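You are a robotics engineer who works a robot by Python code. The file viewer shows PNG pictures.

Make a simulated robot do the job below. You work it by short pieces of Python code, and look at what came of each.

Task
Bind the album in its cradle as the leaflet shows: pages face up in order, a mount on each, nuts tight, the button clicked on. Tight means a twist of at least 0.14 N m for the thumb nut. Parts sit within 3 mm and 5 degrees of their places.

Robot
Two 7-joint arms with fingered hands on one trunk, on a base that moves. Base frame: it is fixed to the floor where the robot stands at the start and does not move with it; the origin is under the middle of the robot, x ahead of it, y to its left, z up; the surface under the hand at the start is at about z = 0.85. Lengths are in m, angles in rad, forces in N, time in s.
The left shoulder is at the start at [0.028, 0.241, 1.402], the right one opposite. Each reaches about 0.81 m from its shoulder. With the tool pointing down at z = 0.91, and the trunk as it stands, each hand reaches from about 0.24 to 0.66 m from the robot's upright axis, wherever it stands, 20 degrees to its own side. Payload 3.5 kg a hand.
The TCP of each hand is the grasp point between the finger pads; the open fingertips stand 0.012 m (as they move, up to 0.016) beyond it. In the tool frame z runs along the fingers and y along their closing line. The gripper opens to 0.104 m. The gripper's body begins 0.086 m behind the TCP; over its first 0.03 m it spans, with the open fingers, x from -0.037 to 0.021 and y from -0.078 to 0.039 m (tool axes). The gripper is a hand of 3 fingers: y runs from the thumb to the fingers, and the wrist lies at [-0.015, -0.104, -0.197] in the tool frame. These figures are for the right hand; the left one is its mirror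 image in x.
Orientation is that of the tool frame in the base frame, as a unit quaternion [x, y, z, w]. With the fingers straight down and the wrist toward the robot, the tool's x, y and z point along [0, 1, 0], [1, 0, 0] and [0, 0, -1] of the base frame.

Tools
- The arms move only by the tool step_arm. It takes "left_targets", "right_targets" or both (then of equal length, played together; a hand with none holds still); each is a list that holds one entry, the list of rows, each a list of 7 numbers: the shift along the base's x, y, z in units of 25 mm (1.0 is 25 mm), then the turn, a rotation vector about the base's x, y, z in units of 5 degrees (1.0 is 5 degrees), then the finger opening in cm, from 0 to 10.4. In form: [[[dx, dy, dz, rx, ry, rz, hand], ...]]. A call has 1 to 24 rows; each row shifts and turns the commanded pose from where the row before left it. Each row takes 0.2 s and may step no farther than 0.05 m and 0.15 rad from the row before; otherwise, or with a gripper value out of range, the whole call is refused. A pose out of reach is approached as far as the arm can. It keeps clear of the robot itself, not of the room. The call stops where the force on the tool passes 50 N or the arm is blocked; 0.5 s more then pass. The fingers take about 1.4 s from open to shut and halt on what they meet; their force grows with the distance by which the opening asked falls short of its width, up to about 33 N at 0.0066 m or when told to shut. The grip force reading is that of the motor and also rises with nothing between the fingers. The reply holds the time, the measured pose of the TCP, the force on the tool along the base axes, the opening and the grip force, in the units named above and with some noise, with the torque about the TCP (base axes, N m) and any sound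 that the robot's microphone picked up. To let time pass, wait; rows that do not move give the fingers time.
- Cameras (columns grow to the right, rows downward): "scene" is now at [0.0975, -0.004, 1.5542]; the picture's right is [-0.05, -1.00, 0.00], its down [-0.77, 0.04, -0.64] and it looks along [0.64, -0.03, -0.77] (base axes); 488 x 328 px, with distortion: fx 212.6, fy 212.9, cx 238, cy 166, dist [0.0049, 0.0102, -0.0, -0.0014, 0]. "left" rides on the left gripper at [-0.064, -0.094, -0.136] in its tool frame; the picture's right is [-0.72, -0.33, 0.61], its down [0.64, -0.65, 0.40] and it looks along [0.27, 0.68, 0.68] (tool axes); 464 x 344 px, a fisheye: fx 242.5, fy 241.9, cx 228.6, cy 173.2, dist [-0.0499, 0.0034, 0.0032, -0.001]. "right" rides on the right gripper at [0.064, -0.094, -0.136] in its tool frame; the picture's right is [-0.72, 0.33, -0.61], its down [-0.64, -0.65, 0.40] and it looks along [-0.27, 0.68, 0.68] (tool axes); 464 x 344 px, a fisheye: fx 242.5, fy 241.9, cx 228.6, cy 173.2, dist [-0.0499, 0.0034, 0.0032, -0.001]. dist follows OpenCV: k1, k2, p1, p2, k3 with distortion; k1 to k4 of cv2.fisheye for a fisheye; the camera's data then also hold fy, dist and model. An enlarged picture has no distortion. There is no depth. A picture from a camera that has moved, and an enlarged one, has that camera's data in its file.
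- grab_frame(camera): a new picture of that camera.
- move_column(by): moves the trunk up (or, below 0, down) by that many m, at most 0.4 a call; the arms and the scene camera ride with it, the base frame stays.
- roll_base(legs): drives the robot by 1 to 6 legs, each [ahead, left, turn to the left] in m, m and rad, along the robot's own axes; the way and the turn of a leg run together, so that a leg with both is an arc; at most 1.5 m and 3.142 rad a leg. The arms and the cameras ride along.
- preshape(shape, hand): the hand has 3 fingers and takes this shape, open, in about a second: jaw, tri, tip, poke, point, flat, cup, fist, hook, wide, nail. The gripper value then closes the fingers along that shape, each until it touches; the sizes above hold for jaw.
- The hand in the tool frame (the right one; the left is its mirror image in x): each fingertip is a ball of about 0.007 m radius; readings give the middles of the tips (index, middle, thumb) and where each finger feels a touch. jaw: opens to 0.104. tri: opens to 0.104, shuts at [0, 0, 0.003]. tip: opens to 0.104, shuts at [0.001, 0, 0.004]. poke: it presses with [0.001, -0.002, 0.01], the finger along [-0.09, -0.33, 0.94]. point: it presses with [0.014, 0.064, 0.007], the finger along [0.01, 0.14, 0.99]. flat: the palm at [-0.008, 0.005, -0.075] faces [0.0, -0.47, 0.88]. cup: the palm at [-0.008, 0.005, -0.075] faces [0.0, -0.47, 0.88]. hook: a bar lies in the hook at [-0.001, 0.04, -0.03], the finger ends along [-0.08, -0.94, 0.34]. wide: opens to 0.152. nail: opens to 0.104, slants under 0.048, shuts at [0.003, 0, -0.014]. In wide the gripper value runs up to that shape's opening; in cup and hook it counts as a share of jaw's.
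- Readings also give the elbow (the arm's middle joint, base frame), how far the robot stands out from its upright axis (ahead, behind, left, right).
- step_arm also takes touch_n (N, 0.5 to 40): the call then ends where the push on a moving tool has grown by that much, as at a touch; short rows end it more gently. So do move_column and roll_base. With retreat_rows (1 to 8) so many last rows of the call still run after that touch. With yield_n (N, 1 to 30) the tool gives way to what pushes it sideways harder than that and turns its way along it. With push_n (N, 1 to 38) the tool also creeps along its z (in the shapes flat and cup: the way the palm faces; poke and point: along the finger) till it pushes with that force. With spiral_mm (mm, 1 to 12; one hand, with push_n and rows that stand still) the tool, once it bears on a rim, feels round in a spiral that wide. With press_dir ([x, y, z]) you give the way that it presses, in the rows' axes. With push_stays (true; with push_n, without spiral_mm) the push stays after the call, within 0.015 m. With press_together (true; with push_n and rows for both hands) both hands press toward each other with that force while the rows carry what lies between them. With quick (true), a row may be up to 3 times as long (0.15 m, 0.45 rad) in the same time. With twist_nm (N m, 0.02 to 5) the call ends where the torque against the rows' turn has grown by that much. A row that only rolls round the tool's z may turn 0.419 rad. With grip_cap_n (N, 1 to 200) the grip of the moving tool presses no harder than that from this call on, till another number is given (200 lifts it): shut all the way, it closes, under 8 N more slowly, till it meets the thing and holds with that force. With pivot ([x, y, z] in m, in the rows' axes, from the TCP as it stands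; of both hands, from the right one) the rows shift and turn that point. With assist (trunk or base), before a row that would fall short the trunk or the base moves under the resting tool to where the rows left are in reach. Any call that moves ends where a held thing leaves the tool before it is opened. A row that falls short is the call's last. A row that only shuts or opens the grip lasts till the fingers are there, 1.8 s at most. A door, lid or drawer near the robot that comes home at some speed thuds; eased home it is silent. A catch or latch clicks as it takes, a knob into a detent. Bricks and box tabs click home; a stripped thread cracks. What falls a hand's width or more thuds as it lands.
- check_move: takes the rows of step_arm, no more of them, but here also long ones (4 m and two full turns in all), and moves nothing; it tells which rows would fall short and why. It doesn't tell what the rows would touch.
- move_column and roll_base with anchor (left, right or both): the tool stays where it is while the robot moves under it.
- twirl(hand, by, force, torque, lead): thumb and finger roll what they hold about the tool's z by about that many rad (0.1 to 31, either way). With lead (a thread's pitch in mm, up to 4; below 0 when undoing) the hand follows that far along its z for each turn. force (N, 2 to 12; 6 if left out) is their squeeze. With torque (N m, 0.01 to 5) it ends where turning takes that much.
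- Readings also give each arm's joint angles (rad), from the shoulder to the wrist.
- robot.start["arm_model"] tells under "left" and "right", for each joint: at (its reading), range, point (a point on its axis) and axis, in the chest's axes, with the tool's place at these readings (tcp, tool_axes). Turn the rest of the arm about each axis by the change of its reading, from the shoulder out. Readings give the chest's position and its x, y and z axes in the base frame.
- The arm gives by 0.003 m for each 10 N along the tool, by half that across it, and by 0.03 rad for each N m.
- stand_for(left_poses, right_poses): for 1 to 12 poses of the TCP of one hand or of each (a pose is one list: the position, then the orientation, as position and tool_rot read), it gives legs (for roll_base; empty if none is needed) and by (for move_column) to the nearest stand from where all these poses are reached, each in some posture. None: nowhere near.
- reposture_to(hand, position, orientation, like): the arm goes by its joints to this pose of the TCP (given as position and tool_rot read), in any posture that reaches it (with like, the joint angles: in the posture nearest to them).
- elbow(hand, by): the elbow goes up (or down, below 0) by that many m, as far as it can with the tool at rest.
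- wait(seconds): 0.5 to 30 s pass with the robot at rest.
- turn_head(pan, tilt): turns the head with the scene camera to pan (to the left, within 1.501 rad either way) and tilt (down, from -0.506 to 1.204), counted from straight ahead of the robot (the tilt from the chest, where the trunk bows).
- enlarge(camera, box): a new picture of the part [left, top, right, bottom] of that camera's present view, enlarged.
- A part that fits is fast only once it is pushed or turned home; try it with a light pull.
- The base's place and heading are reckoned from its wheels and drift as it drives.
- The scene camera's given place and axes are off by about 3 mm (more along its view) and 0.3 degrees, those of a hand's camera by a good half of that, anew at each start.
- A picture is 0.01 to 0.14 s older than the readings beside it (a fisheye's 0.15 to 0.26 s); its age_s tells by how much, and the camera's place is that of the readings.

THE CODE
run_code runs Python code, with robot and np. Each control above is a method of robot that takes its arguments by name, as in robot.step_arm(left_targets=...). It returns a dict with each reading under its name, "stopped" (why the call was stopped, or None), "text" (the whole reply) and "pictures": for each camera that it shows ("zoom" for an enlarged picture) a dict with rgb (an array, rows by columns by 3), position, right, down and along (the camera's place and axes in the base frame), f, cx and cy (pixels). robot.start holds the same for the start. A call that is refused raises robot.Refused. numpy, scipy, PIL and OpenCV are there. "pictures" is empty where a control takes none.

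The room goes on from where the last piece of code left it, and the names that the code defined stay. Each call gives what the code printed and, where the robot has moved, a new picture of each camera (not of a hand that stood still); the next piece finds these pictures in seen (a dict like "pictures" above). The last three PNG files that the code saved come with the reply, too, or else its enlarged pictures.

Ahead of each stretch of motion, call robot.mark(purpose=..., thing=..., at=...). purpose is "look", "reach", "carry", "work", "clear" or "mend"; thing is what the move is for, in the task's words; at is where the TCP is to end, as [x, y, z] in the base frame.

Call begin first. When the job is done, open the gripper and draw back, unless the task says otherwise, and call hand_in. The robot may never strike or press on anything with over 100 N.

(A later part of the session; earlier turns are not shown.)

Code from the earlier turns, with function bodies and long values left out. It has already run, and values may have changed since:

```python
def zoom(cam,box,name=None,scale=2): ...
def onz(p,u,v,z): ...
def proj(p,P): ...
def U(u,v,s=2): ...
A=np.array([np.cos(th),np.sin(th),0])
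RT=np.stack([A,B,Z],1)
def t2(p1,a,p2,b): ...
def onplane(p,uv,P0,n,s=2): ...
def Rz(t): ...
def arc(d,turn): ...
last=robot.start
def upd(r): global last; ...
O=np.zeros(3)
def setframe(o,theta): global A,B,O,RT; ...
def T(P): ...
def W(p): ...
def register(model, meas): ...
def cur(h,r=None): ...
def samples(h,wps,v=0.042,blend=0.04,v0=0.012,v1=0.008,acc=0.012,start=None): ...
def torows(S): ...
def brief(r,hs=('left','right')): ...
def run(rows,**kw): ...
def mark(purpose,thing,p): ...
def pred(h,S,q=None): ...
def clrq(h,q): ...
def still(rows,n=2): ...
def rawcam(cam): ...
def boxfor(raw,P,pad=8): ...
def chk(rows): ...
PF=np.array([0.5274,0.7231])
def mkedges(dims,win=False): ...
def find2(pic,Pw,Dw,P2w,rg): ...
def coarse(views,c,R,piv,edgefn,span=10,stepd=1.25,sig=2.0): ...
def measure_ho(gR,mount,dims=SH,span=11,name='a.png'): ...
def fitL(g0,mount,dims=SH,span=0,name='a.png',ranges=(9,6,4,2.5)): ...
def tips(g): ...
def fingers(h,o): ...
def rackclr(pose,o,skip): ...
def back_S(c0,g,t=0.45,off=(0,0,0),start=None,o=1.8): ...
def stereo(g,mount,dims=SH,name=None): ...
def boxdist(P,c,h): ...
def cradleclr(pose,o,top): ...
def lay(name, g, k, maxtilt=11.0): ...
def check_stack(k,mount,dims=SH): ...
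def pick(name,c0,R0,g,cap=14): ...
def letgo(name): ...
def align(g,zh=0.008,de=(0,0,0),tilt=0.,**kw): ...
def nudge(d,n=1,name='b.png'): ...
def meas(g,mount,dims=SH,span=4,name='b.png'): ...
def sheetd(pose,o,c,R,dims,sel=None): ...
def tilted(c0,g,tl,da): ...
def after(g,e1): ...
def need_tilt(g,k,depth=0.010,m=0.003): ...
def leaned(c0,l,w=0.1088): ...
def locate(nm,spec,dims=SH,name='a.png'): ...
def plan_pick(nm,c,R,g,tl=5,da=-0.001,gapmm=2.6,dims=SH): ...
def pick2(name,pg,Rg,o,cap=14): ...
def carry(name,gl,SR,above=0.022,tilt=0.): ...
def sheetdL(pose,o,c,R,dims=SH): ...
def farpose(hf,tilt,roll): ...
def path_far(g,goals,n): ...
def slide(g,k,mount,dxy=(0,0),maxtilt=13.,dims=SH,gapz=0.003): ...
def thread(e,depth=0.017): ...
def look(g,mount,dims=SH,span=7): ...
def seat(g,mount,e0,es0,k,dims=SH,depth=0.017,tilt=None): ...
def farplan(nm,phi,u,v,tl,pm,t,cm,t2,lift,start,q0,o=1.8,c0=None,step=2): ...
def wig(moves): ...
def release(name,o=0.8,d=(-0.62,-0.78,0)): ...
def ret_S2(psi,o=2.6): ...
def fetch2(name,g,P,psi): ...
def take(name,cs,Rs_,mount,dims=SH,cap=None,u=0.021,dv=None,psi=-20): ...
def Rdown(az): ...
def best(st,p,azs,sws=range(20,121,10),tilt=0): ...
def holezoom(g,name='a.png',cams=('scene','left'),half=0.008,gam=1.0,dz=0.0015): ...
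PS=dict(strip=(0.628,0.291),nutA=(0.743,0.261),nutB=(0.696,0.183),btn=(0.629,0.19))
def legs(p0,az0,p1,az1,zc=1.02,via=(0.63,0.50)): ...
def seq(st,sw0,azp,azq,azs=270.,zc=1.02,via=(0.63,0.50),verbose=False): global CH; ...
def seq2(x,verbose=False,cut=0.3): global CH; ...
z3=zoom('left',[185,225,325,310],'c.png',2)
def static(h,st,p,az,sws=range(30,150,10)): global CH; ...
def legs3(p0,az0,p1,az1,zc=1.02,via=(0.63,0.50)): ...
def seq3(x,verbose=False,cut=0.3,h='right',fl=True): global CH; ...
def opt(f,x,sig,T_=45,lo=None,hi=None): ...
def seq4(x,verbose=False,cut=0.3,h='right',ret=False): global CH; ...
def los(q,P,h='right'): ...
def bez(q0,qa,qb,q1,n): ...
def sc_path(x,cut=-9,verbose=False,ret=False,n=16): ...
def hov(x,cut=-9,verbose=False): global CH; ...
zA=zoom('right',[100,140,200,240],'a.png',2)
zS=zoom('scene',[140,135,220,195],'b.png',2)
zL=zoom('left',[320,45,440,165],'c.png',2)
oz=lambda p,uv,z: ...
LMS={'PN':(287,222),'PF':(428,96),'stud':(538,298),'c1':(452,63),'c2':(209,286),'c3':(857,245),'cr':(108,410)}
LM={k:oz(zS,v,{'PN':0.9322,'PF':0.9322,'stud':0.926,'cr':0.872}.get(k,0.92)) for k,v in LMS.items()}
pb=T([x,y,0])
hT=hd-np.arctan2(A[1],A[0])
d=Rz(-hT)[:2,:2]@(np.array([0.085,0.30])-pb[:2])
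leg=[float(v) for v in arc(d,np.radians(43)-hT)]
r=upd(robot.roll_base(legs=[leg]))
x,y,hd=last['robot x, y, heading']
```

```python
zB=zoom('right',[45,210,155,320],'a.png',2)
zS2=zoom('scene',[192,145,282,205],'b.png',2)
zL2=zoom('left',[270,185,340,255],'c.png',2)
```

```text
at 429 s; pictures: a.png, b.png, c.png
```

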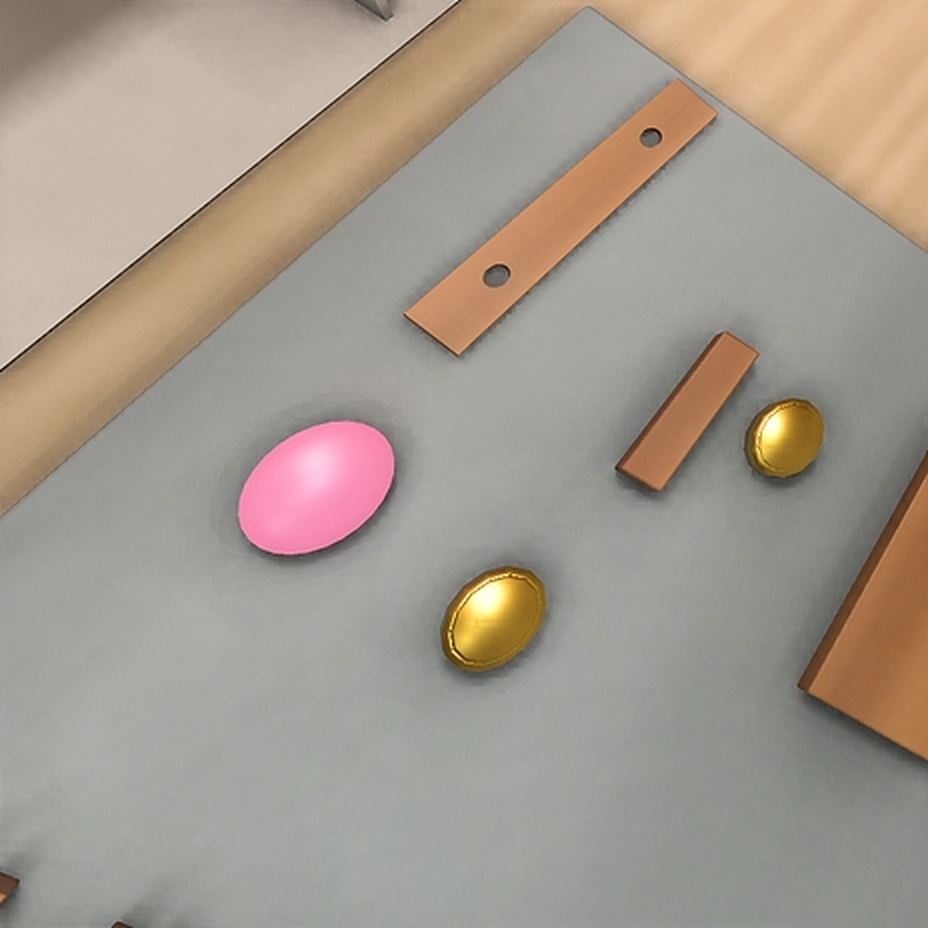

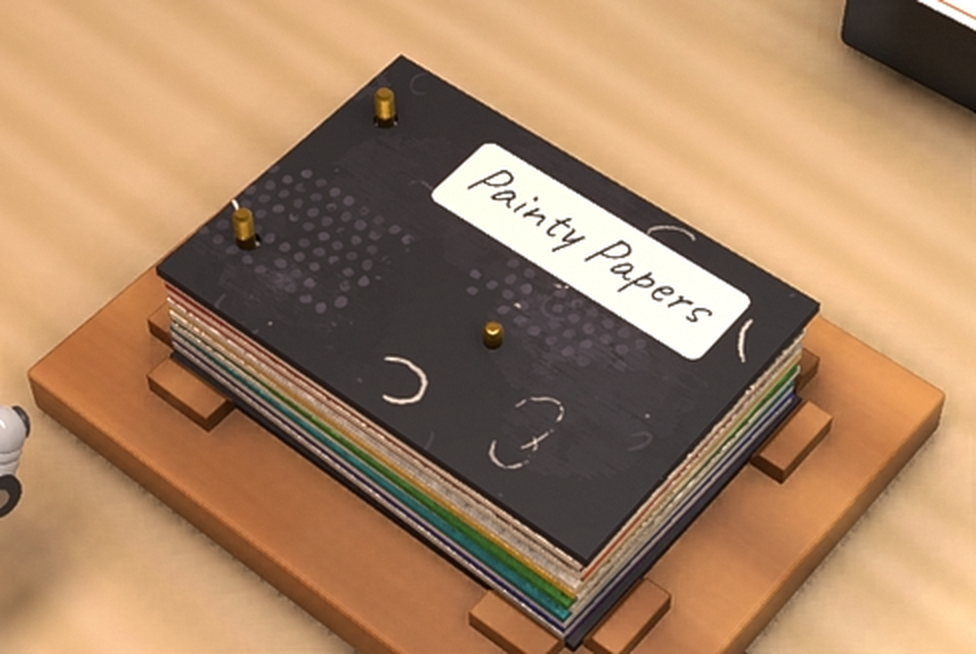

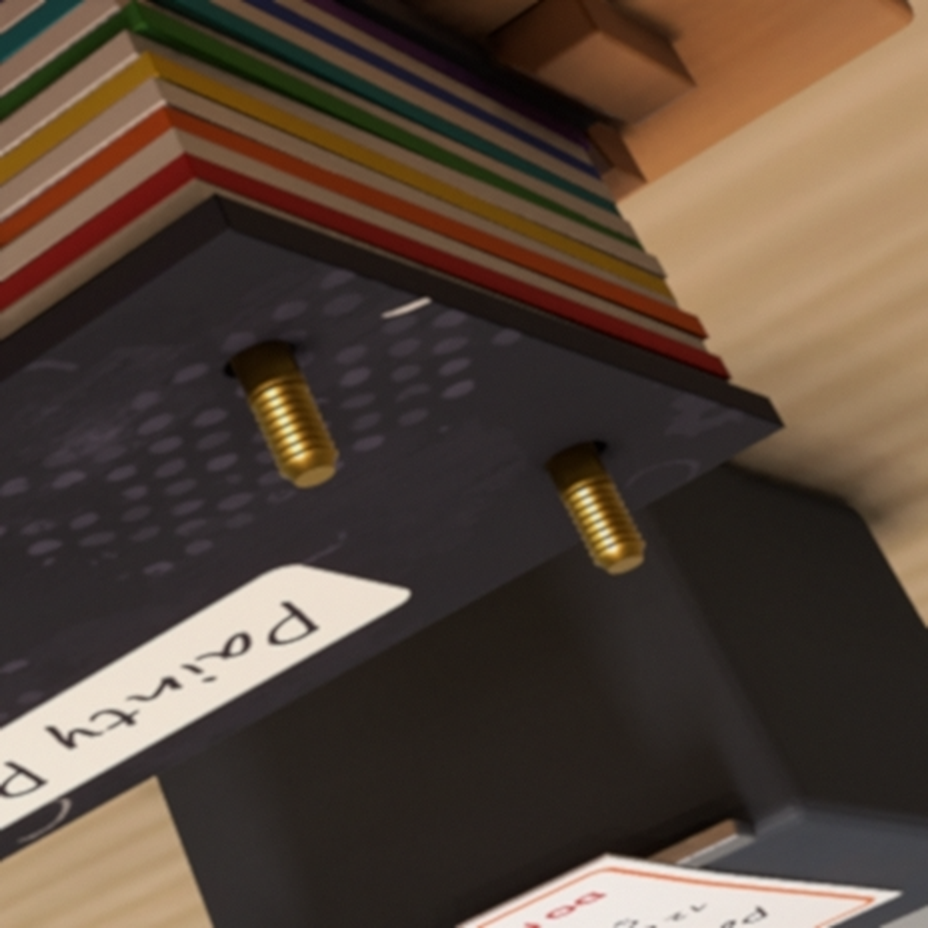

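```python
M2={'PN':(242,213),'PF':(385,92),'stud':(492,327),'c1':(402,55),'c2':(157,268),'c3':(821,304),'cr':(30,372)}
mod=[LM[k] for k in M2]; mea=[onz(zS2,*U(*M2[k]),LM[k][2]) for k in M2]
# small parts, seen by the right camera before and after
pairs=[((478,172),(651,137),0.860),((342,330),(496,275),0.860),((220,548),(316,487),0.866),((463,703),(494,618),0.867),((746,535),(788,437),0.867)]
mod2=[oz(zA,a,z) for a,b,z in pairs]; mea2=[onz(zB,*U(*b),z) for a,b,z in pairs]
register(mod,mea); register(mod2,mea2)
o,t=register(mod+mod2,mea+mea2); print('old',O,np.degrees(np.arctan2(A[1],A[0])))
```

```text
frame [-0.0075 -0.0058] -22.47100930791715 res mm [[0.2, 0.0], [-0.0, 0.1], [0.7, -0.0], [0.0, -0.1], [-0.0, 0.1], [-0.5, -0.1], [-0.4, -0.1]]
frame [-0.0075  0.003 ] -22.983437539225953 res mm [[0.3, -0.9], [0.4, -0.5], [-0.1, -0.1], [-0.3, 0.9], [-0.3, 0.5]]
frame [-0.0079 -0.0041] -22.523764125598873 res mm [[0.3, 1.1], [0.1, 1.1], [0.8, 1.0], [0.1, 0.9], [0.1, 1.2], [-0.6, 0.9], [-0.3, 1.0], [-0.5, -2.4], [0.1, -2.2], [0.1, -1.9], [0.1, -0.5], [-0.3, -0.3]]
old [-0.0067 -0.0056  0.    ] -22.33040037603799
at 429 s; pictures: none, as the robot has not moved
```

```python
setframe((-0.0075,-0.0058),np.radians(-22.47))
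for k,(a,b,z) in zip(['h1','h2','btn','nutB','nutA'],pairs): print(k,oz(zB,b,z))
h1,h2=oz(zB,(651,137),0.860),oz(zB,(496,275),0.860); cs=(h1+h2)/2; azs=np.degrees(np.arctan2(*(h1-h2)[1::-1]))+90; print(cs,azs)
PS.update(strip=tuple(cs[:2]),btn=tuple(oz(zB,(316,487),0.866)[:2]),nutB=tuple(oz(zB,(494,618),0.867)[:2]),nutA=tuple(oz(zB,(788,437),0.867)[:2]))
print('posts',t2(zS2,(242,213),zL2,(315,476)),t2(zS2,(385,92),zL2,(625,565)))
G1=np.r_[cs[:2],0.895]
S=samples('right',[(G1+[0,0,0.035],Rdown(azs),3.2),(G1,Rdown(azs),3.2)],v=0.04); Q=pred('right',S)
rows={'right':still(torows(S))}; chk(rows)
print([round(1000*clrq('right',q)) for q in Q])
```

```text
h1 [0.6317 0.3248 0.86  ]
h2 [0.6252 0.2605 0.86  ]
btn [0.6301 0.1926 0.866 ]
nutB [0.6959 0.1855 0.867 ]
nutA [0.7431 0.2644 0.867 ]
[0.6285 0.2926 0.86  ] 174.28216013551787
posts (array([0.4611, 0.7205, 0.9353]), 0.8) (array([0.5256, 0.7208, 0.9352]), 1.0)
right rows 16 sw [79, 82, 85, 87, 89, 91, 92, 94] 94 marg 0.44 clr 58 end [ 1.07  0.92 -1.42  1.09  1.95 -1.53 -2.24] err 0.0001
['every row is in reach']
[142, 140, 136, 132, 127, 122, 116, 110, 104, 97, 90, 83, 76, 68, 61, 58]
at 429 s; pictures: scene
```

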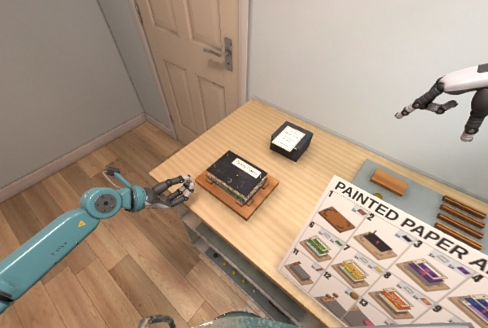

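```python
x4=[0.2962,43.04,95,105,135,120,85,93,98,1.0,0.63]; print(seq4(x4,True,cut=-9))
p0,R0=cur('right')
for nm,w in {'turn late':[(np.r_[0.66,0.292,1.03],Rdown(100),6)],'turn early':[(np.r_[0.67,0.292,1.08],Rdown(160),6)],'in first':[(np.r_[0.63,0.292,1.08],Rdown(110),6)],'left':[(np.r_[0.66,0.33,1.05],Rdown(120),6)],'right':[(np.r_[0.66,0.25,1.05],Rdown(120),6)]}.items():
    S=samples('right',w+[(G1+[0,0,0.035],Rdown(azs),3.2),(G1,Rdown(azs),3.2)],v=0.04,blend=0.07); print(nm,end=' '); Q=pred('right',S)
```

```text
[ 1.06  0.87 -1.44  1.03  1.95 -1.5  -2.27] 0.5 48
[ 1.32  0.05 -1.68  0.84  1.42 -0.63  0.01] 0.45 37 91 j2 [0.05 0.96] j6 [-1.56 -0.63]
[ 0.98  0.98 -1.41  0.75  2.36 -1.04 -1.74] 0.5 49 102 j2 [0.11 1.15] j6 [-1.04 -0.7 ]
[ 1.33  0.03 -1.71  0.71  1.5  -0.6  -0.03] 0.43 37 93 j2 [0.03 1.16] j6 [-1.03 -0.6 ]
[ 0.97  1.08 -1.48  0.79  2.33 -1.33 -2.2 ] 0.5 55 109 j2 [0.1  1.22] j6 [-1.34 -0.66]
[ 1.37  0.04 -1.82  0.92  1.45 -0.57  0.09] 0.44 44 98 j2 [0.04 1.24] j6 [-1.34 -0.57]
[ 0.98  1.36 -1.67  1.38  2.45 -0.85 -1.92] 0.41 57 119 j2 [0.09 1.45] j6 [-0.91 -0.63]
[ 1.41  0.35 -1.88  1.34  1.34 -0.51  0.17] 0.5 29 102 j2 [0.35 1.46] j6 [-0.92 -0.51]
(np.float64(0.7245070685061007), array([0.45, 0.5 , 0.43, 0.5 , 0.44, 0.41, 0.5 ]), array([37., 49., 37., 55., 44., 57., 29.]), array([ 91., 102.,  93., 109.,  98., 119., 102.]))
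turn late right rows 19 sw [80, 87, 93, 95, 95, 94, 94, 94, 95, 96] 96 marg 0.46 clr 60 end [ 1.09  0.92 -1.46  1.09  1.97 -1.52 -2.24] err 0.0001
turn early right rows 18 sw [79, 79, 80, 80, 81, 82, 86, 90, 92] 93 marg 0.26 clr 55 end [ 1.05  0.92 -1.38  1.09  1.93 -1.54 -2.23] err 0.0001
in first right rows 16 sw [80, 86, 91, 92, 92, 93, 94, 95] 95 marg 0.46 clr 60 end [ 1.09  0.92 -1.45  1.09  1.97 -1.52 -2.24] err 0.0001
left right rows 16 sw [79, 83, 87, 88, 90, 91, 92, 94] 94 marg 0.45 clr 58 end [ 1.07  0.92 -1.42  1.09  1.95 -1.53 -2.24] err 0.0001
right right rows 16 sw [80, 85, 91, 93, 94, 94, 94, 95] 96 marg 0.46 clr 60 end [ 1.09  0.92 -1.45  1.09  1.97 -1.52 -2.24] err 0.0001
at 429 s; pictures: none, as the robot has not moved
```

```python
mark('reach','spine strip',np.r_[cs[:2],0.865])
S=samples('right',[(np.r_[0.65,0.28,1.04],Rdown(120),5),(G1+[0,0,0.035],Rdown(azs),3.2),(G1,Rdown(azs),3.2)],v=0.04,blend=[0.07,0.03]); Q=pred('right',S)
r=run({'right':still(torows(S))}); print(r['right_joint angles'],r['right_fingertips'])
raw=rawcam('right'); zC=zoom('right',boxfor(raw,[h1+[0,0.03,0],h2-[0,0.03,0],cs+[0.03,0,0.04],cs+[-0.03,0,0.04]],12),'a.png',2)
```

```text
right rows 16 sw [80, 85, 91, 93, 93, 93, 93, 95] 95 marg 0.46 clr 60 end [ 1.08  0.92 -1.45  1.09  1.96 -1.52 -2.24] err 0.0001
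t=433.1 stopped: None []
  right p [0.6287 0.2937 0.8959] F [ 1.   0.7 -1.2] M [-0.02 -0.03  0.02] open 0.0315 grip 0.1 sw 93 marg 0.47 clr 57
[1.056, 0.918, -1.396, 1.089, 1.941, -1.539, -2.236] [[0.0014, 0.0226, -0.014], [-0.0092, -0.0039, -0.0469], [0.0016, -0.0243, -0.0151]]
at 433 s; pictures: scene, right, a.png
```

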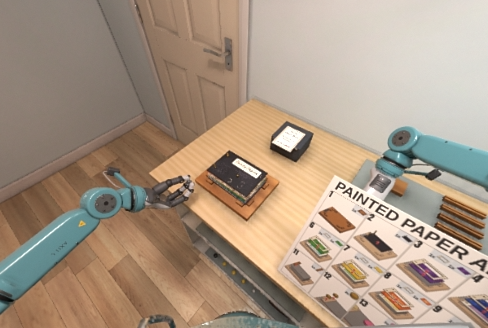

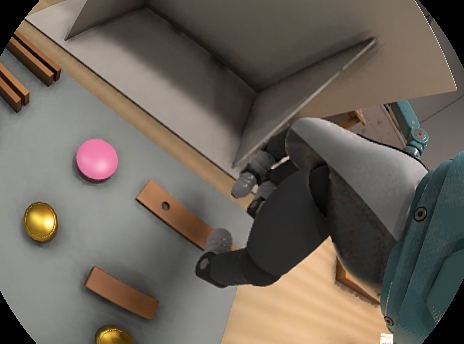

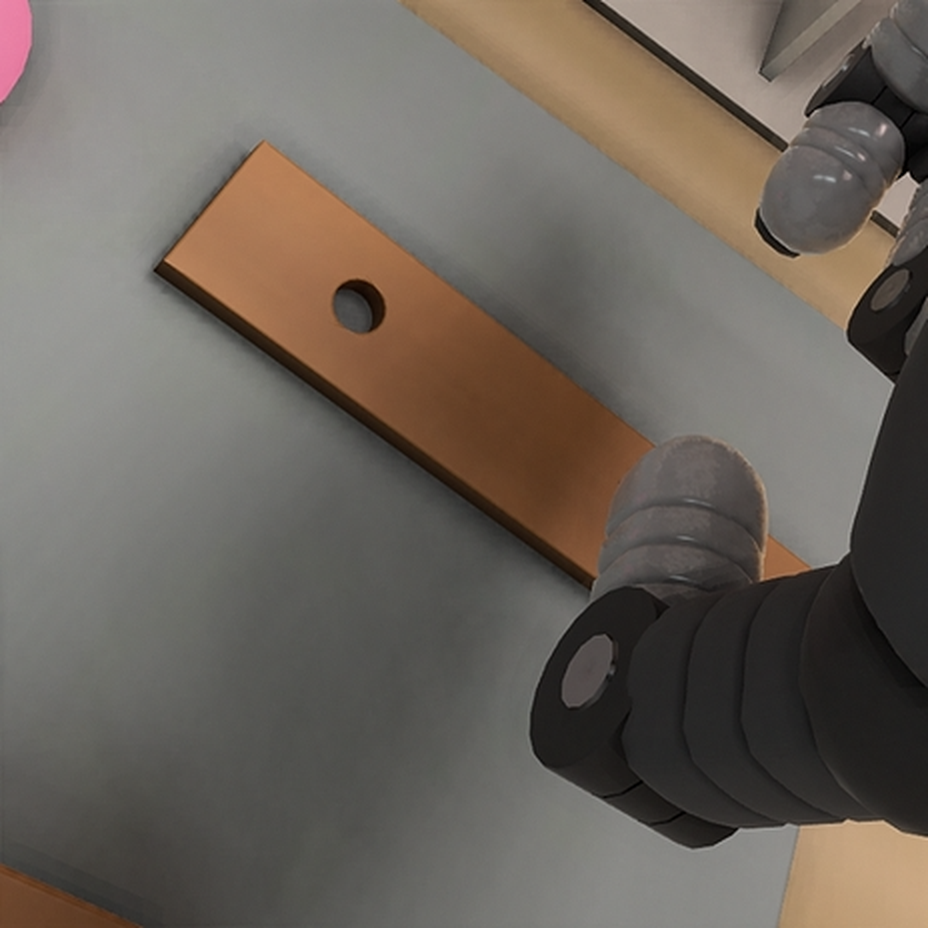

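```python
print(t2(zC,(358,306),zB,(496,275)),t2(zC,(264,140),zB,(405,315)),t2(zC,(162,260),zB,(459,353)))
for z in (0.858,0.860,0.862):
    h=oz(zC,(358,306),z); c1=oz(zC,(264,140),z); c2=oz(zC,(162,260),z); e1=oz(zC,(650,444),z); e2=oz(zC,(592,571),z)
    print(z,h,'w',np.linalg.norm(c1-c2),'end-hole',np.linalg.norm((c1+c2)/2-h),np.degrees(np.arctan2(*(e1-c1)[1::-1]))+90,np.degrees(np.arctan2(*(e2-c2)[1::-1]))+90)
p,R=cur('right'); print(p,np.degrees(np.arctan2(R[1,1],R[0,1])),R[:,2]); ft=np.array(last['right_fingertips']); print(p+R@ft[0],p+R@ft[2])
rawC=raw
zN=zoom('right',[15,130,130,245],'b.png',2)
```

```text
(array([0.6254, 0.2604, 0.8633]), 0.4) (array([0.6133, 0.2385, 0.8649]), 0.5) (array([0.634 , 0.2369, 0.8629]), 0.1)
0.858 [0.6225 0.2621 0.858 ] w 0.02274524323505756 end-hole 0.023561716496078924 174.31924669222548 175.08631642459216
0.86 [0.6236 0.2616 0.86  ] w 0.02248137730425633 end-hole 0.023288378717702212 174.3192466922254 175.0863164245921
0.862 [0.6247 0.2611 0.862 ] w 0.022217511373455217 end-hole 0.023015040939325333 174.3192466922254 175.08631642459216
[0.6287 0.2937 0.8959] 174.318961453459 [-0.0044  0.0008 -1.    ]
[0.6061 0.2945 0.91  ] [0.6528 0.2897 0.9109]
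at 433 s; pictures: b.png
```

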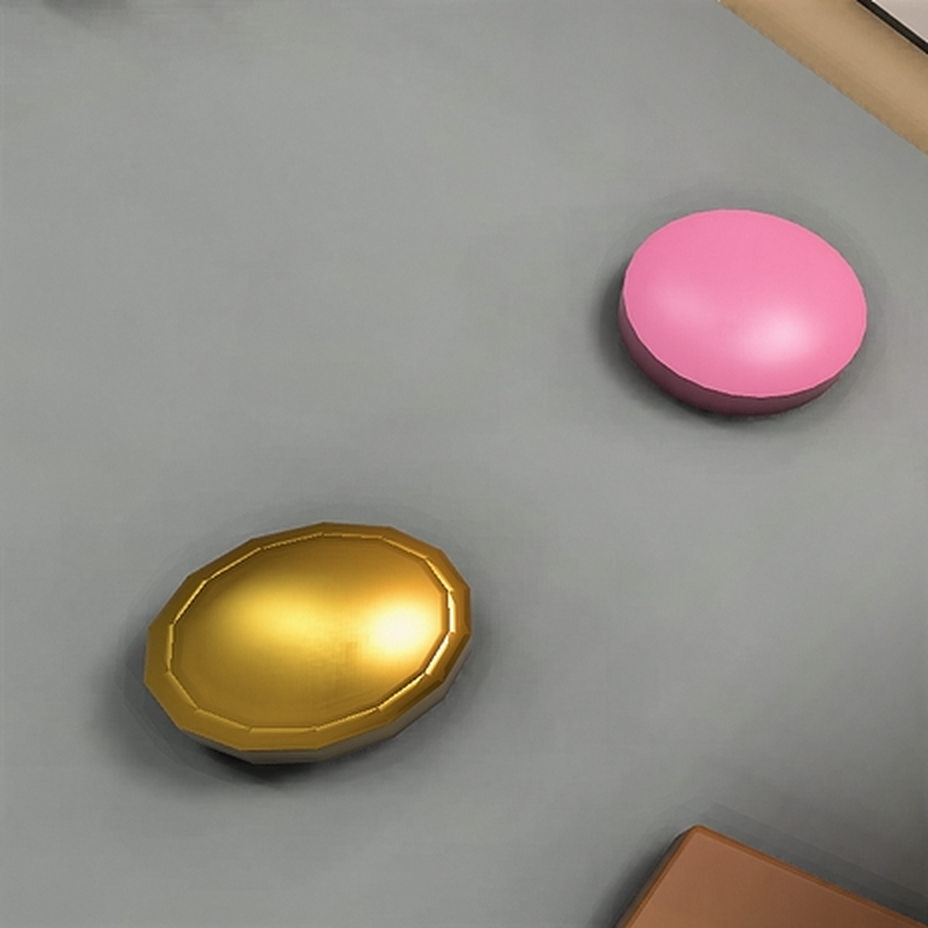

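```python
def rowsT(ds,o): return [[*map(float,RT@np.array(d[:3])*1e-3/0.025),0,0,float(d[3]/5) if len(d)>3 else 0,float(o)] for d in ds]
r=run({'right':rowsT([(-0.5,0.1,-12),(-0.5,0.1,-13),(0,0,-9),(0,0,-4)],3.2)})
r=run({'right':rowsT([(0,0,0)]*5,3.2)},push_n=3); print(r['text'])
```

```text
t=434.2 stopped: None []
  right p [0.627  0.2928 0.8577] F [ 0.6 -0.1 -0.3] M [0.   0.02 0.02] open 0.0315 grip 0.0 sw 96 marg 0.52 clr 41
t=435.6 stopped: None ['right_touch: [-, -, [-0.0019, -0.026, -0.0083]]']
  right p [0.629  0.2936 0.8549] F [ 0.7 -1.5  4.7] M [-0.  -0.1  0. ] open 0.0319 grip 0.0 sw 96 marg 0.52 clr 39
time: 435.6
left_position: [0.601, 0.5307, 0.9493]
left_tool_rot: [0.39, -0.579, 0.651, -0.297]
left_contact_force: [0.1, -0.4, -0.7]
left_mean force: [-0.16, -0.13, -0.17]
left_moment: [0.03, 0.0, 0.04]
left_opening: 0.007
left_finger_force: 0.1
left_shape: jaw
left_fingertips: [[-0.0067, 0.0108, 0.0038], [0.0106, 0.0114, 0.0032], [0.0011, -0.0121, 0.0034]]
left_joint angles: [0.312, 0.677, -0.616, 1.716, -1.854, 0.721, -0.546]
left_elbow: [0.1558, 0.6721, 1.0801]
right_position: [0.686, 0.0251, 0.8549]
right_tool_rot: [-0.513, 0.858, 0.001, 0.0]
right_contact_force: [0.1, -1.7, 4.7]
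right_mean force: [-0.04, -0.25, 1.55]
right_moment: [-0.04, -0.09, 0.0]
right_opening: 0.0319
right_finger_force: 0.0
right_shape: nail
right_fingertips: [[0.0014, 0.0226, -0.014], [-0.0092, -0.0039, -0.0469], [0.0016, -0.0243, -0.0151]]
right_touch: [-, -, [-0.0019, -0.026, -0.0083]]
right_joint angles: [1.023, 0.84, -1.449, 0.946, 1.957, -1.484, -2.33]
right_elbow: [0.5573, -0.0972, 1.1935]
right joints allow a turn about the tool's z of: [1.571, -1.047]
trunk travel left (down, up): [-0.409, 0.345]
robot x, y, heading: [0.1868, 0.2355, 0.359]
stands out: [0.52, 0.24, 0.495, 0.522]
chest position: [0.206, 0.2463, 1.3131]
chest axes: [[0.9334, 0.3543, -0.0569], [-0.3549, 0.9349, -0.0002], [0.0531, 0.0204, 0.9984]]
head pan, tilt: [-0.052, 0.88]
at 436 s; pictures: scene, right
```

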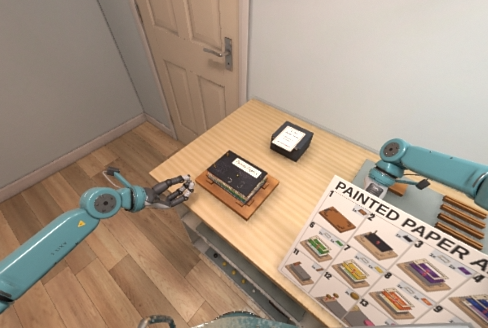

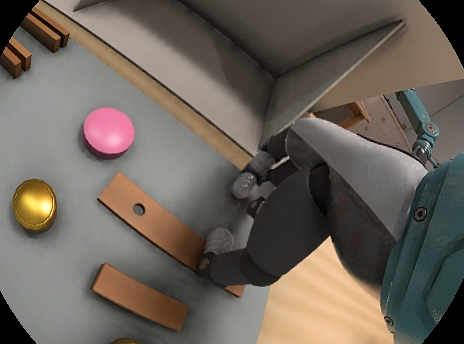

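```python
zD=zoom('right',[150,150,280,280],'a.png',2)
zE=zoom('right',[90,160,220,290],'b.png',2)
```

```text
at 436 s; pictures: a.png, b.png
```

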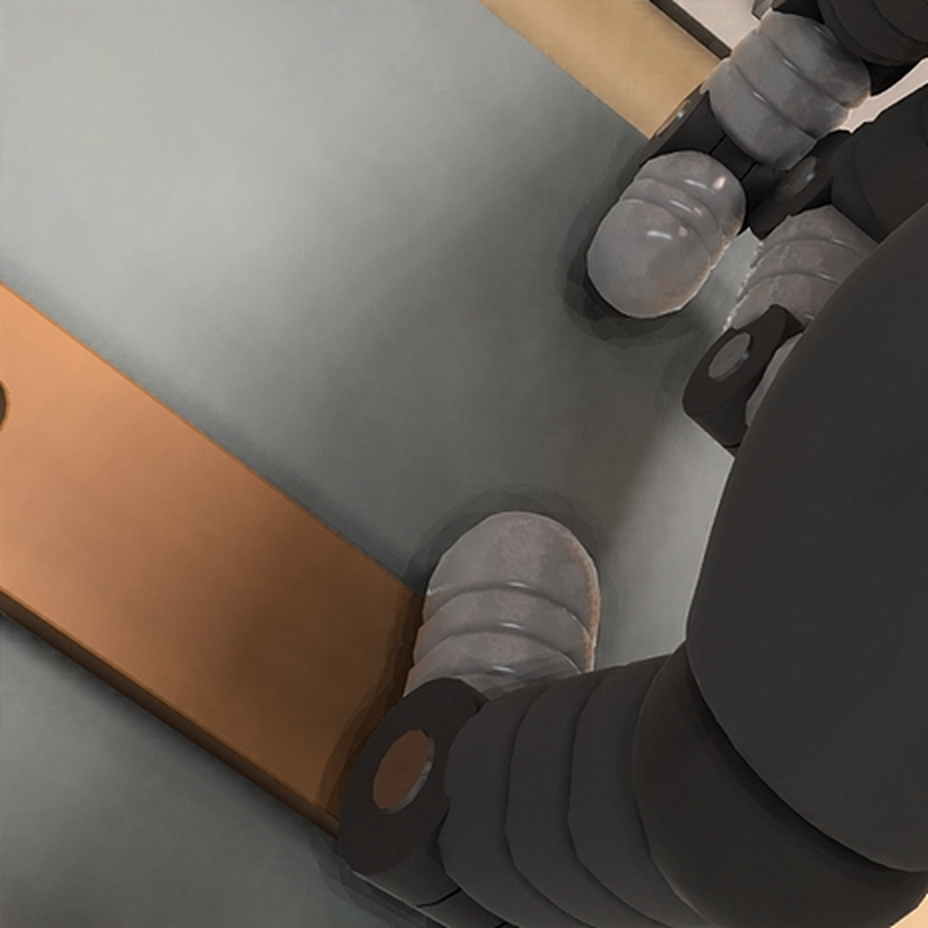

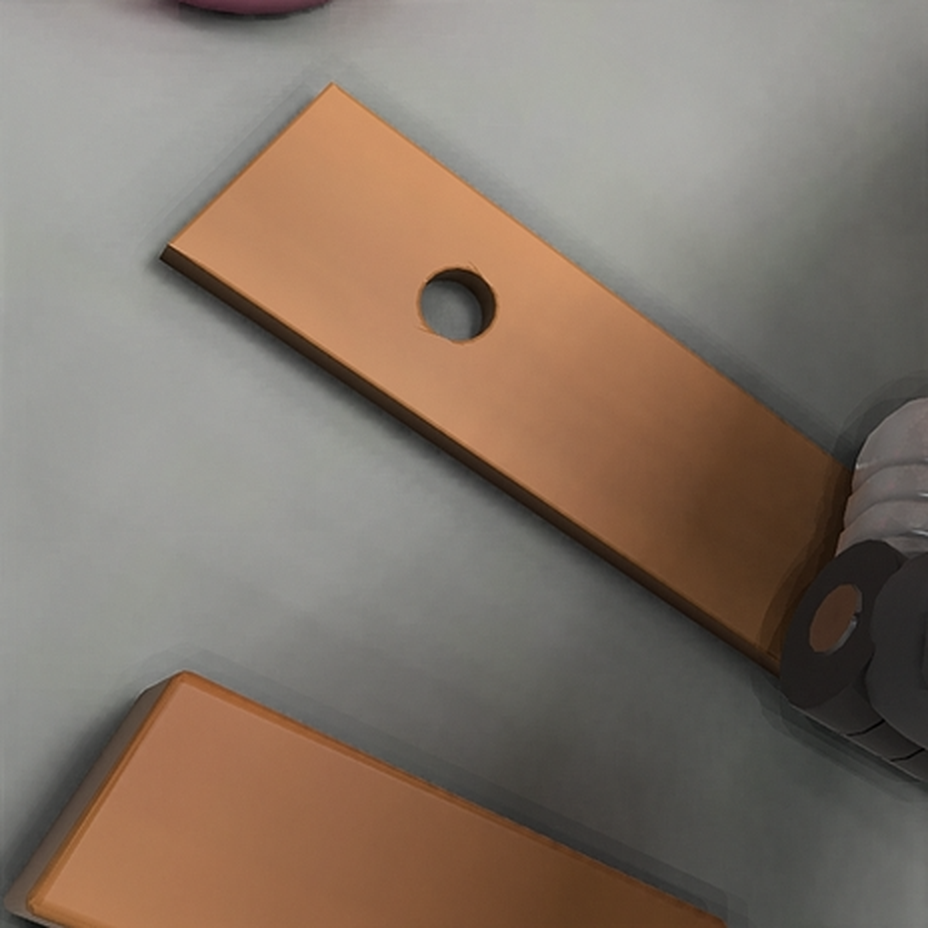

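```python
p,R=cur('right'); ft=np.array(last['right_fingertips'])
for f in ft: print('tip',p+R@f,proj(zD,W(p+R@f))*2)
for z in (0.858,0.860,0.863): print(z,oz(zE,(457,305),z),oz(zE,(333,83),z),oz(zE,(171,244),z), np.linalg.norm(oz(zE,(333,83),z)-oz(zE,(171,244),z)))
print('cam in tool',R.T@(T(zD['position'])-p), R.T@RT.T@np.array(zD['along']))
print(t2(zE,(457,305),zC,(358,306)),t2(zE,(457,305),zB,(496,275)))
print('block corner',oz(zE,(184,672),0.875),oz(zN,(698,826),0.875), oz(zB,(659,488),0.875),oz(zB,(620,466),0.875))
```

```text
tip [0.6064 0.2945 0.8689] [633.2758 274.1287]
tip [0.6339 0.3023 0.9018] [858.7555 422.8537]
tip [0.6531 0.2896 0.87  ] [492.0373 616.1041]
0.858 [0.6563 0.2387 0.858 ] [0.6425 0.216  0.858 ] [0.6652 0.2139 0.858 ] 0.022799865335311146
0.86 [0.6572 0.2384 0.86  ] [0.6436 0.2161 0.86  ] [0.666 0.214 0.86 ] 0.022457525014961163
0.863 [0.6585 0.238  0.863 ] [0.6453 0.2162 0.863 ] [0.6671 0.2142 0.863 ] 0.021944014534436024
cam in tool [ 0.0638 -0.0937 -0.1365] [-0.2674  0.6846  0.6782]
(array([0.7769, 0.1985, 1.1337]), 3.9) (array([0.6234, 0.2595, 0.7863]), 11.0)
block corner [0.698  0.2338 0.875 ] [0.6977 0.2333 0.875 ] [0.713  0.2319 0.875 ] [0.6978 0.2317 0.875 ]
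at 436 s; pictures: none, as the robot has not moved
```

```python
zF=zoom('right',[170,235,280,344],'a.png',2)
p,R=cur('right')
for x in (0.007,0.009,0.011):
    P=T(onplane(zD,(403,768),W(p+R@np.array([x,0,0])),RT@R[:,0])); print(x,R.T@(P-p))
for uv in [(345,850),(400,885),(440,680)]:
    P=T(onplane(zD,uv,W(p+R@np.array([0.009,0,0])),RT@R[:,0])); print(uv,R.T@(P-p))
zN2=zoom('right',[5,95,145,240],'b.png',2)
```

```text
0.007 [ 0.007  -0.0439 -0.0214]
0.009 [ 0.009  -0.0457 -0.0254]
0.011 [ 0.011  -0.0474 -0.0295]
(345, 850) [ 0.009  -0.0521 -0.0218]
(400, 885) [ 0.009  -0.0559 -0.0326]
(440, 680) [ 0.009  -0.0377 -0.0252]
at 436 s; pictures: a.png, b.png
```

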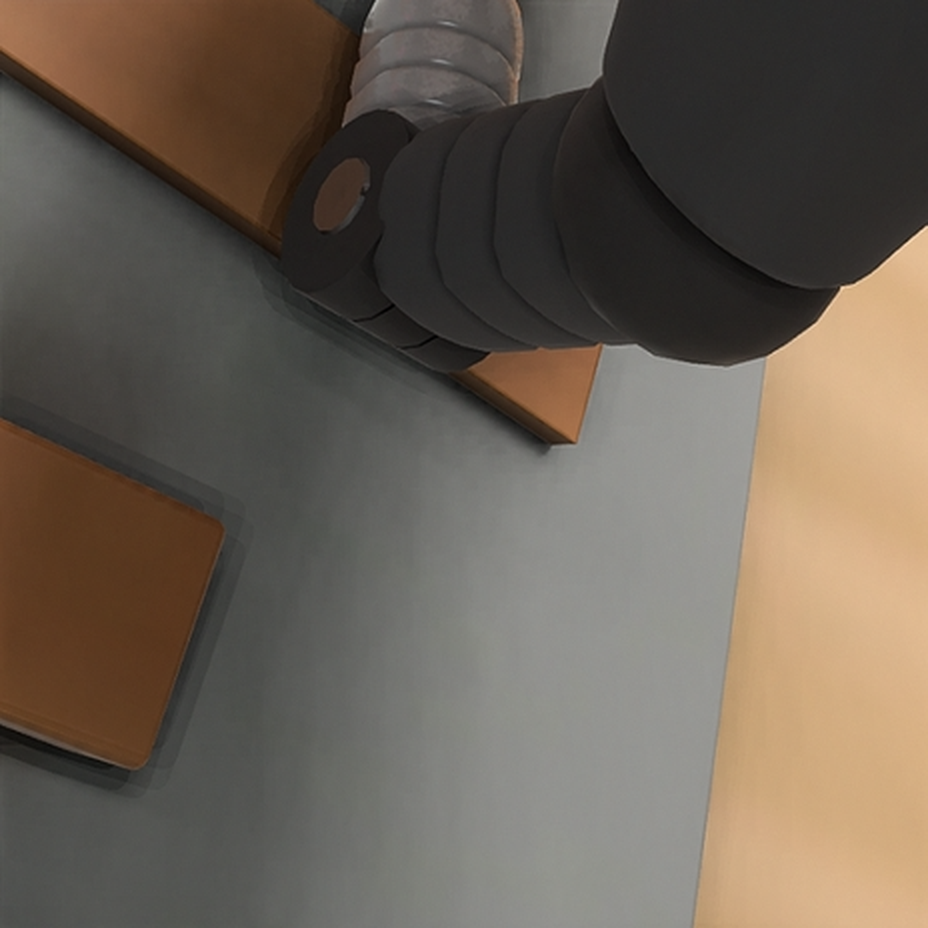

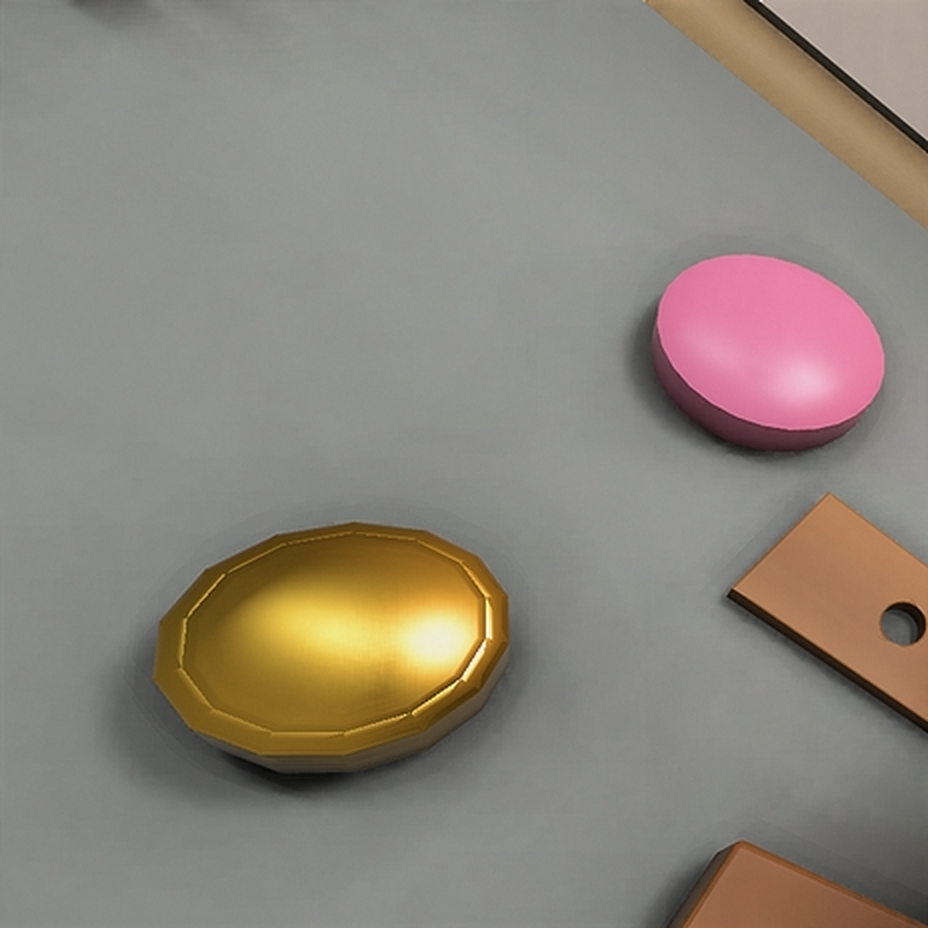

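```python
print('block',oz(zF,(224,522),0.875),oz(zF,(142,770),0.875)); cF=oz(zF,(577,443),0.863); cN=oz(zE,(171,244),0.863); print('far corner',cF,np.linalg.norm(cF-cN),np.degrees(np.arctan2(*(cF-cN)[1::-1]))+90)
H2=oz(zE,(457,305),0.863); u=(cF-cN)/np.linalg.norm(cF-cN); print('centre',H2+0.032*u,'hole1',H2+0.064*u)
print('btn',oz(zN2,(768,340),0.869),oz(zN,(743,302),0.869),'nutB',oz(zN2,(335,635),0.871),oz(zN,(310,633),0.871))
print(cur('right')[0])
```

```text
block [0.6983 0.2822 0.875 ] [0.7138 0.2823 0.875 ]
far corner [0.6775 0.3247 0.863 ] 0.11101303631499324 174.6452832836984
centre [0.6615 0.2699 0.863 ] hole1 [0.6645 0.3017 0.863 ]
btn [0.6309 0.194  0.869 ] [0.631 0.194 0.869] nutB [0.6954 0.1869 0.871 ] [0.695  0.1869 0.871 ]
[0.629  0.2936 0.8549]
at 436 s; pictures: none, as the robot has not moved
```

```python
mark('mend','spine strip',(0.6636,0.3018,0.853))
r=run({'right':rowsT([(0,0.5,6),(5,4,5),(13,3.5,1),(12,0.6,-1),(5,0,-3),(0,0,-4),(0,0,-2),(0,0,0),(0,0,0)],3.2)})
zG=zoom('right',[125,150,285,310],'a.png',2)
```

```text
t=437.4 stopped: None []
  right p [0.6629 0.3022 0.8571] F [-0.  -0.2  0.2] M [0. 0. 0.] open 0.0318 grip 0.0 sw 94 marg 0.40 clr 31
at 437 s; pictures: scene, right, a.png
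```

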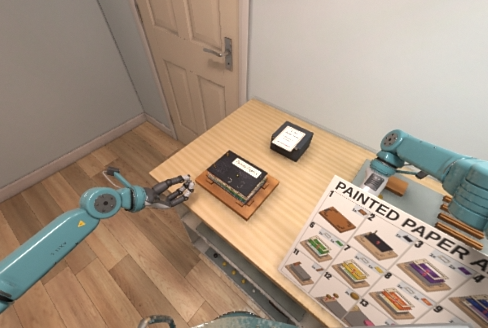

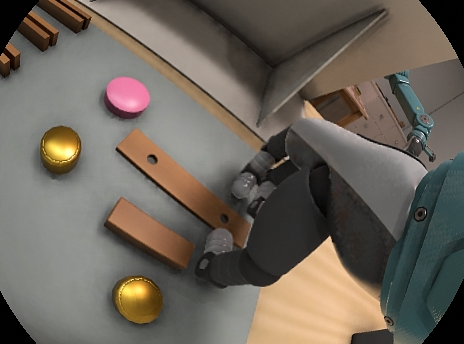

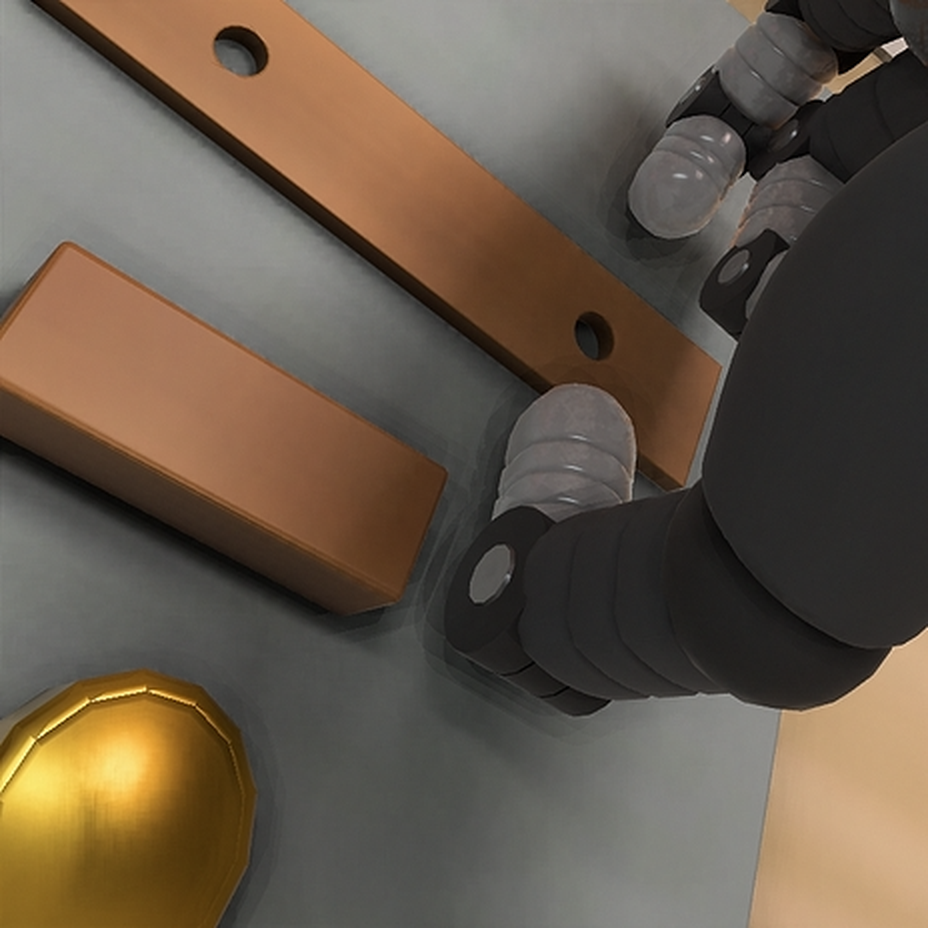

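```python
mark('reach','spine strip',(0.6636,0.3018,0.852))
r=run({'right':rowsT([(0,0,-2)]+[(0,0,0)]*4,3.2)},push_n=3); print(r['right_fingertips'])
r=run({'right':rowsT([(0,0,0)]*2,0)},push_n=3,grip_cap_n=5); print(r['right_fingertips'])
zH=zoom('right',[125,150,285,310],'a.png',2)
```

```text
t=438.8 stopped: None ['right_touch: [[0.0057, 0.0191, -0.0076], -, [0.0026, -0.0241, -0.0069]]']
  right p [0.661  0.3022 0.8516] F [-0.2 -0.5  4. ] M [0.01 0.04 0.  ] open 0.0321 grip 0.1 sw 94 marg 0.39 clr 27
[[0.0014, 0.0226, -0.014], [-0.0092, -0.0039, -0.0469], [0.0016, -0.0243, -0.0151]]
t=439.8 stopped: None ['right_touch: [[0.0045, 0.0105, -0.0085], -, [0.0018, -0.0137, -0.0098]]']
  right p [0.6609 0.3024 0.8517] F [-0.2  0.1  4.9] M [0.01 0.01 0.01] open 0.0182 grip 5.1 sw 94 marg 0.40 clr 27
[[0.0034, 0.0153, -0.014], [-0.0092, -0.0039, -0.0469], [0.0015, -0.0192, -0.0146]]
at 440 s; pictures: scene, right, a.png
```

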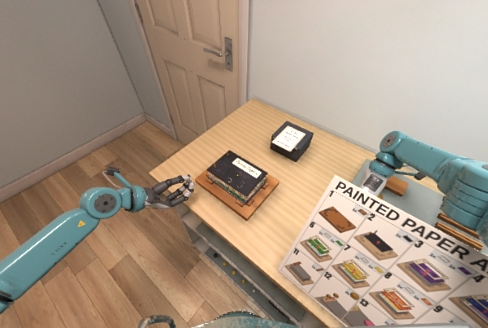

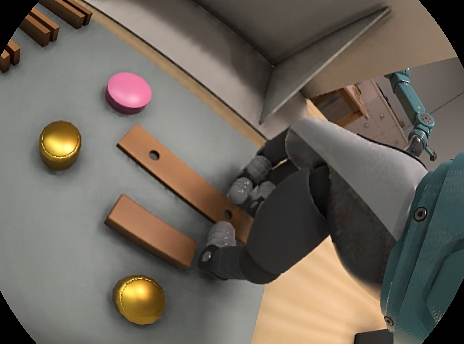

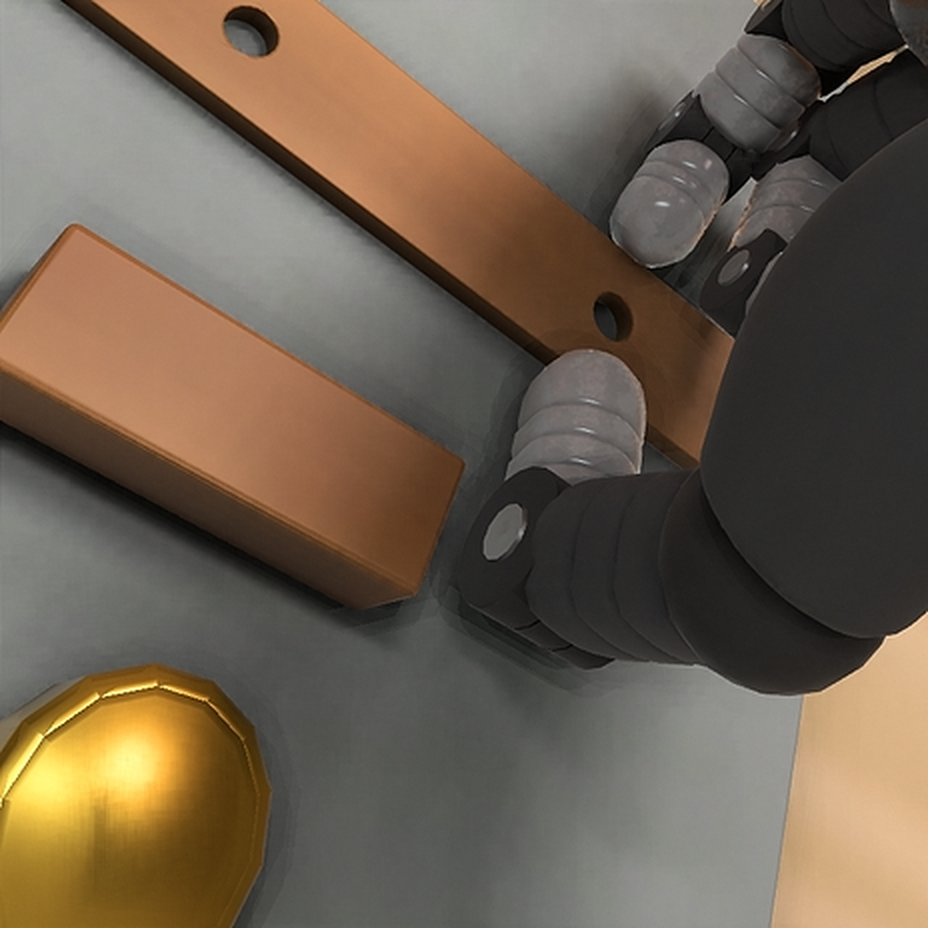

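```python
mark('carry','spine strip',np.r_[PF,0.915])
r=run({'right':rowsT([(0,0,3),(0,0,6),(0,0,8),(0,0,8),(0,0,0),(0,0,0)],0)}); print(r['right_fingertips'])
zI=zoom('right',[105,110,285,290],'a.png',2)
```

```text
t=441.1 stopped: None ['right_touch: [[-0.0005, 0.0109, -0.0075], -, [-0.001, -0.0124, -0.007]]']
  right p [0.6623 0.3023 0.8753] F [-0.1  0.6 -1.6] M [-0.01 -0.01 -0.02] open 0.0154 grip 5.3 sw 93 marg 0.39 clr 43
[[0.0039, 0.0145, -0.0132], [-0.0092, -0.0026, -0.0568], [0.0037, -0.0168, -0.0134]]
at 441 s; pictures: scene, right, a.png
```

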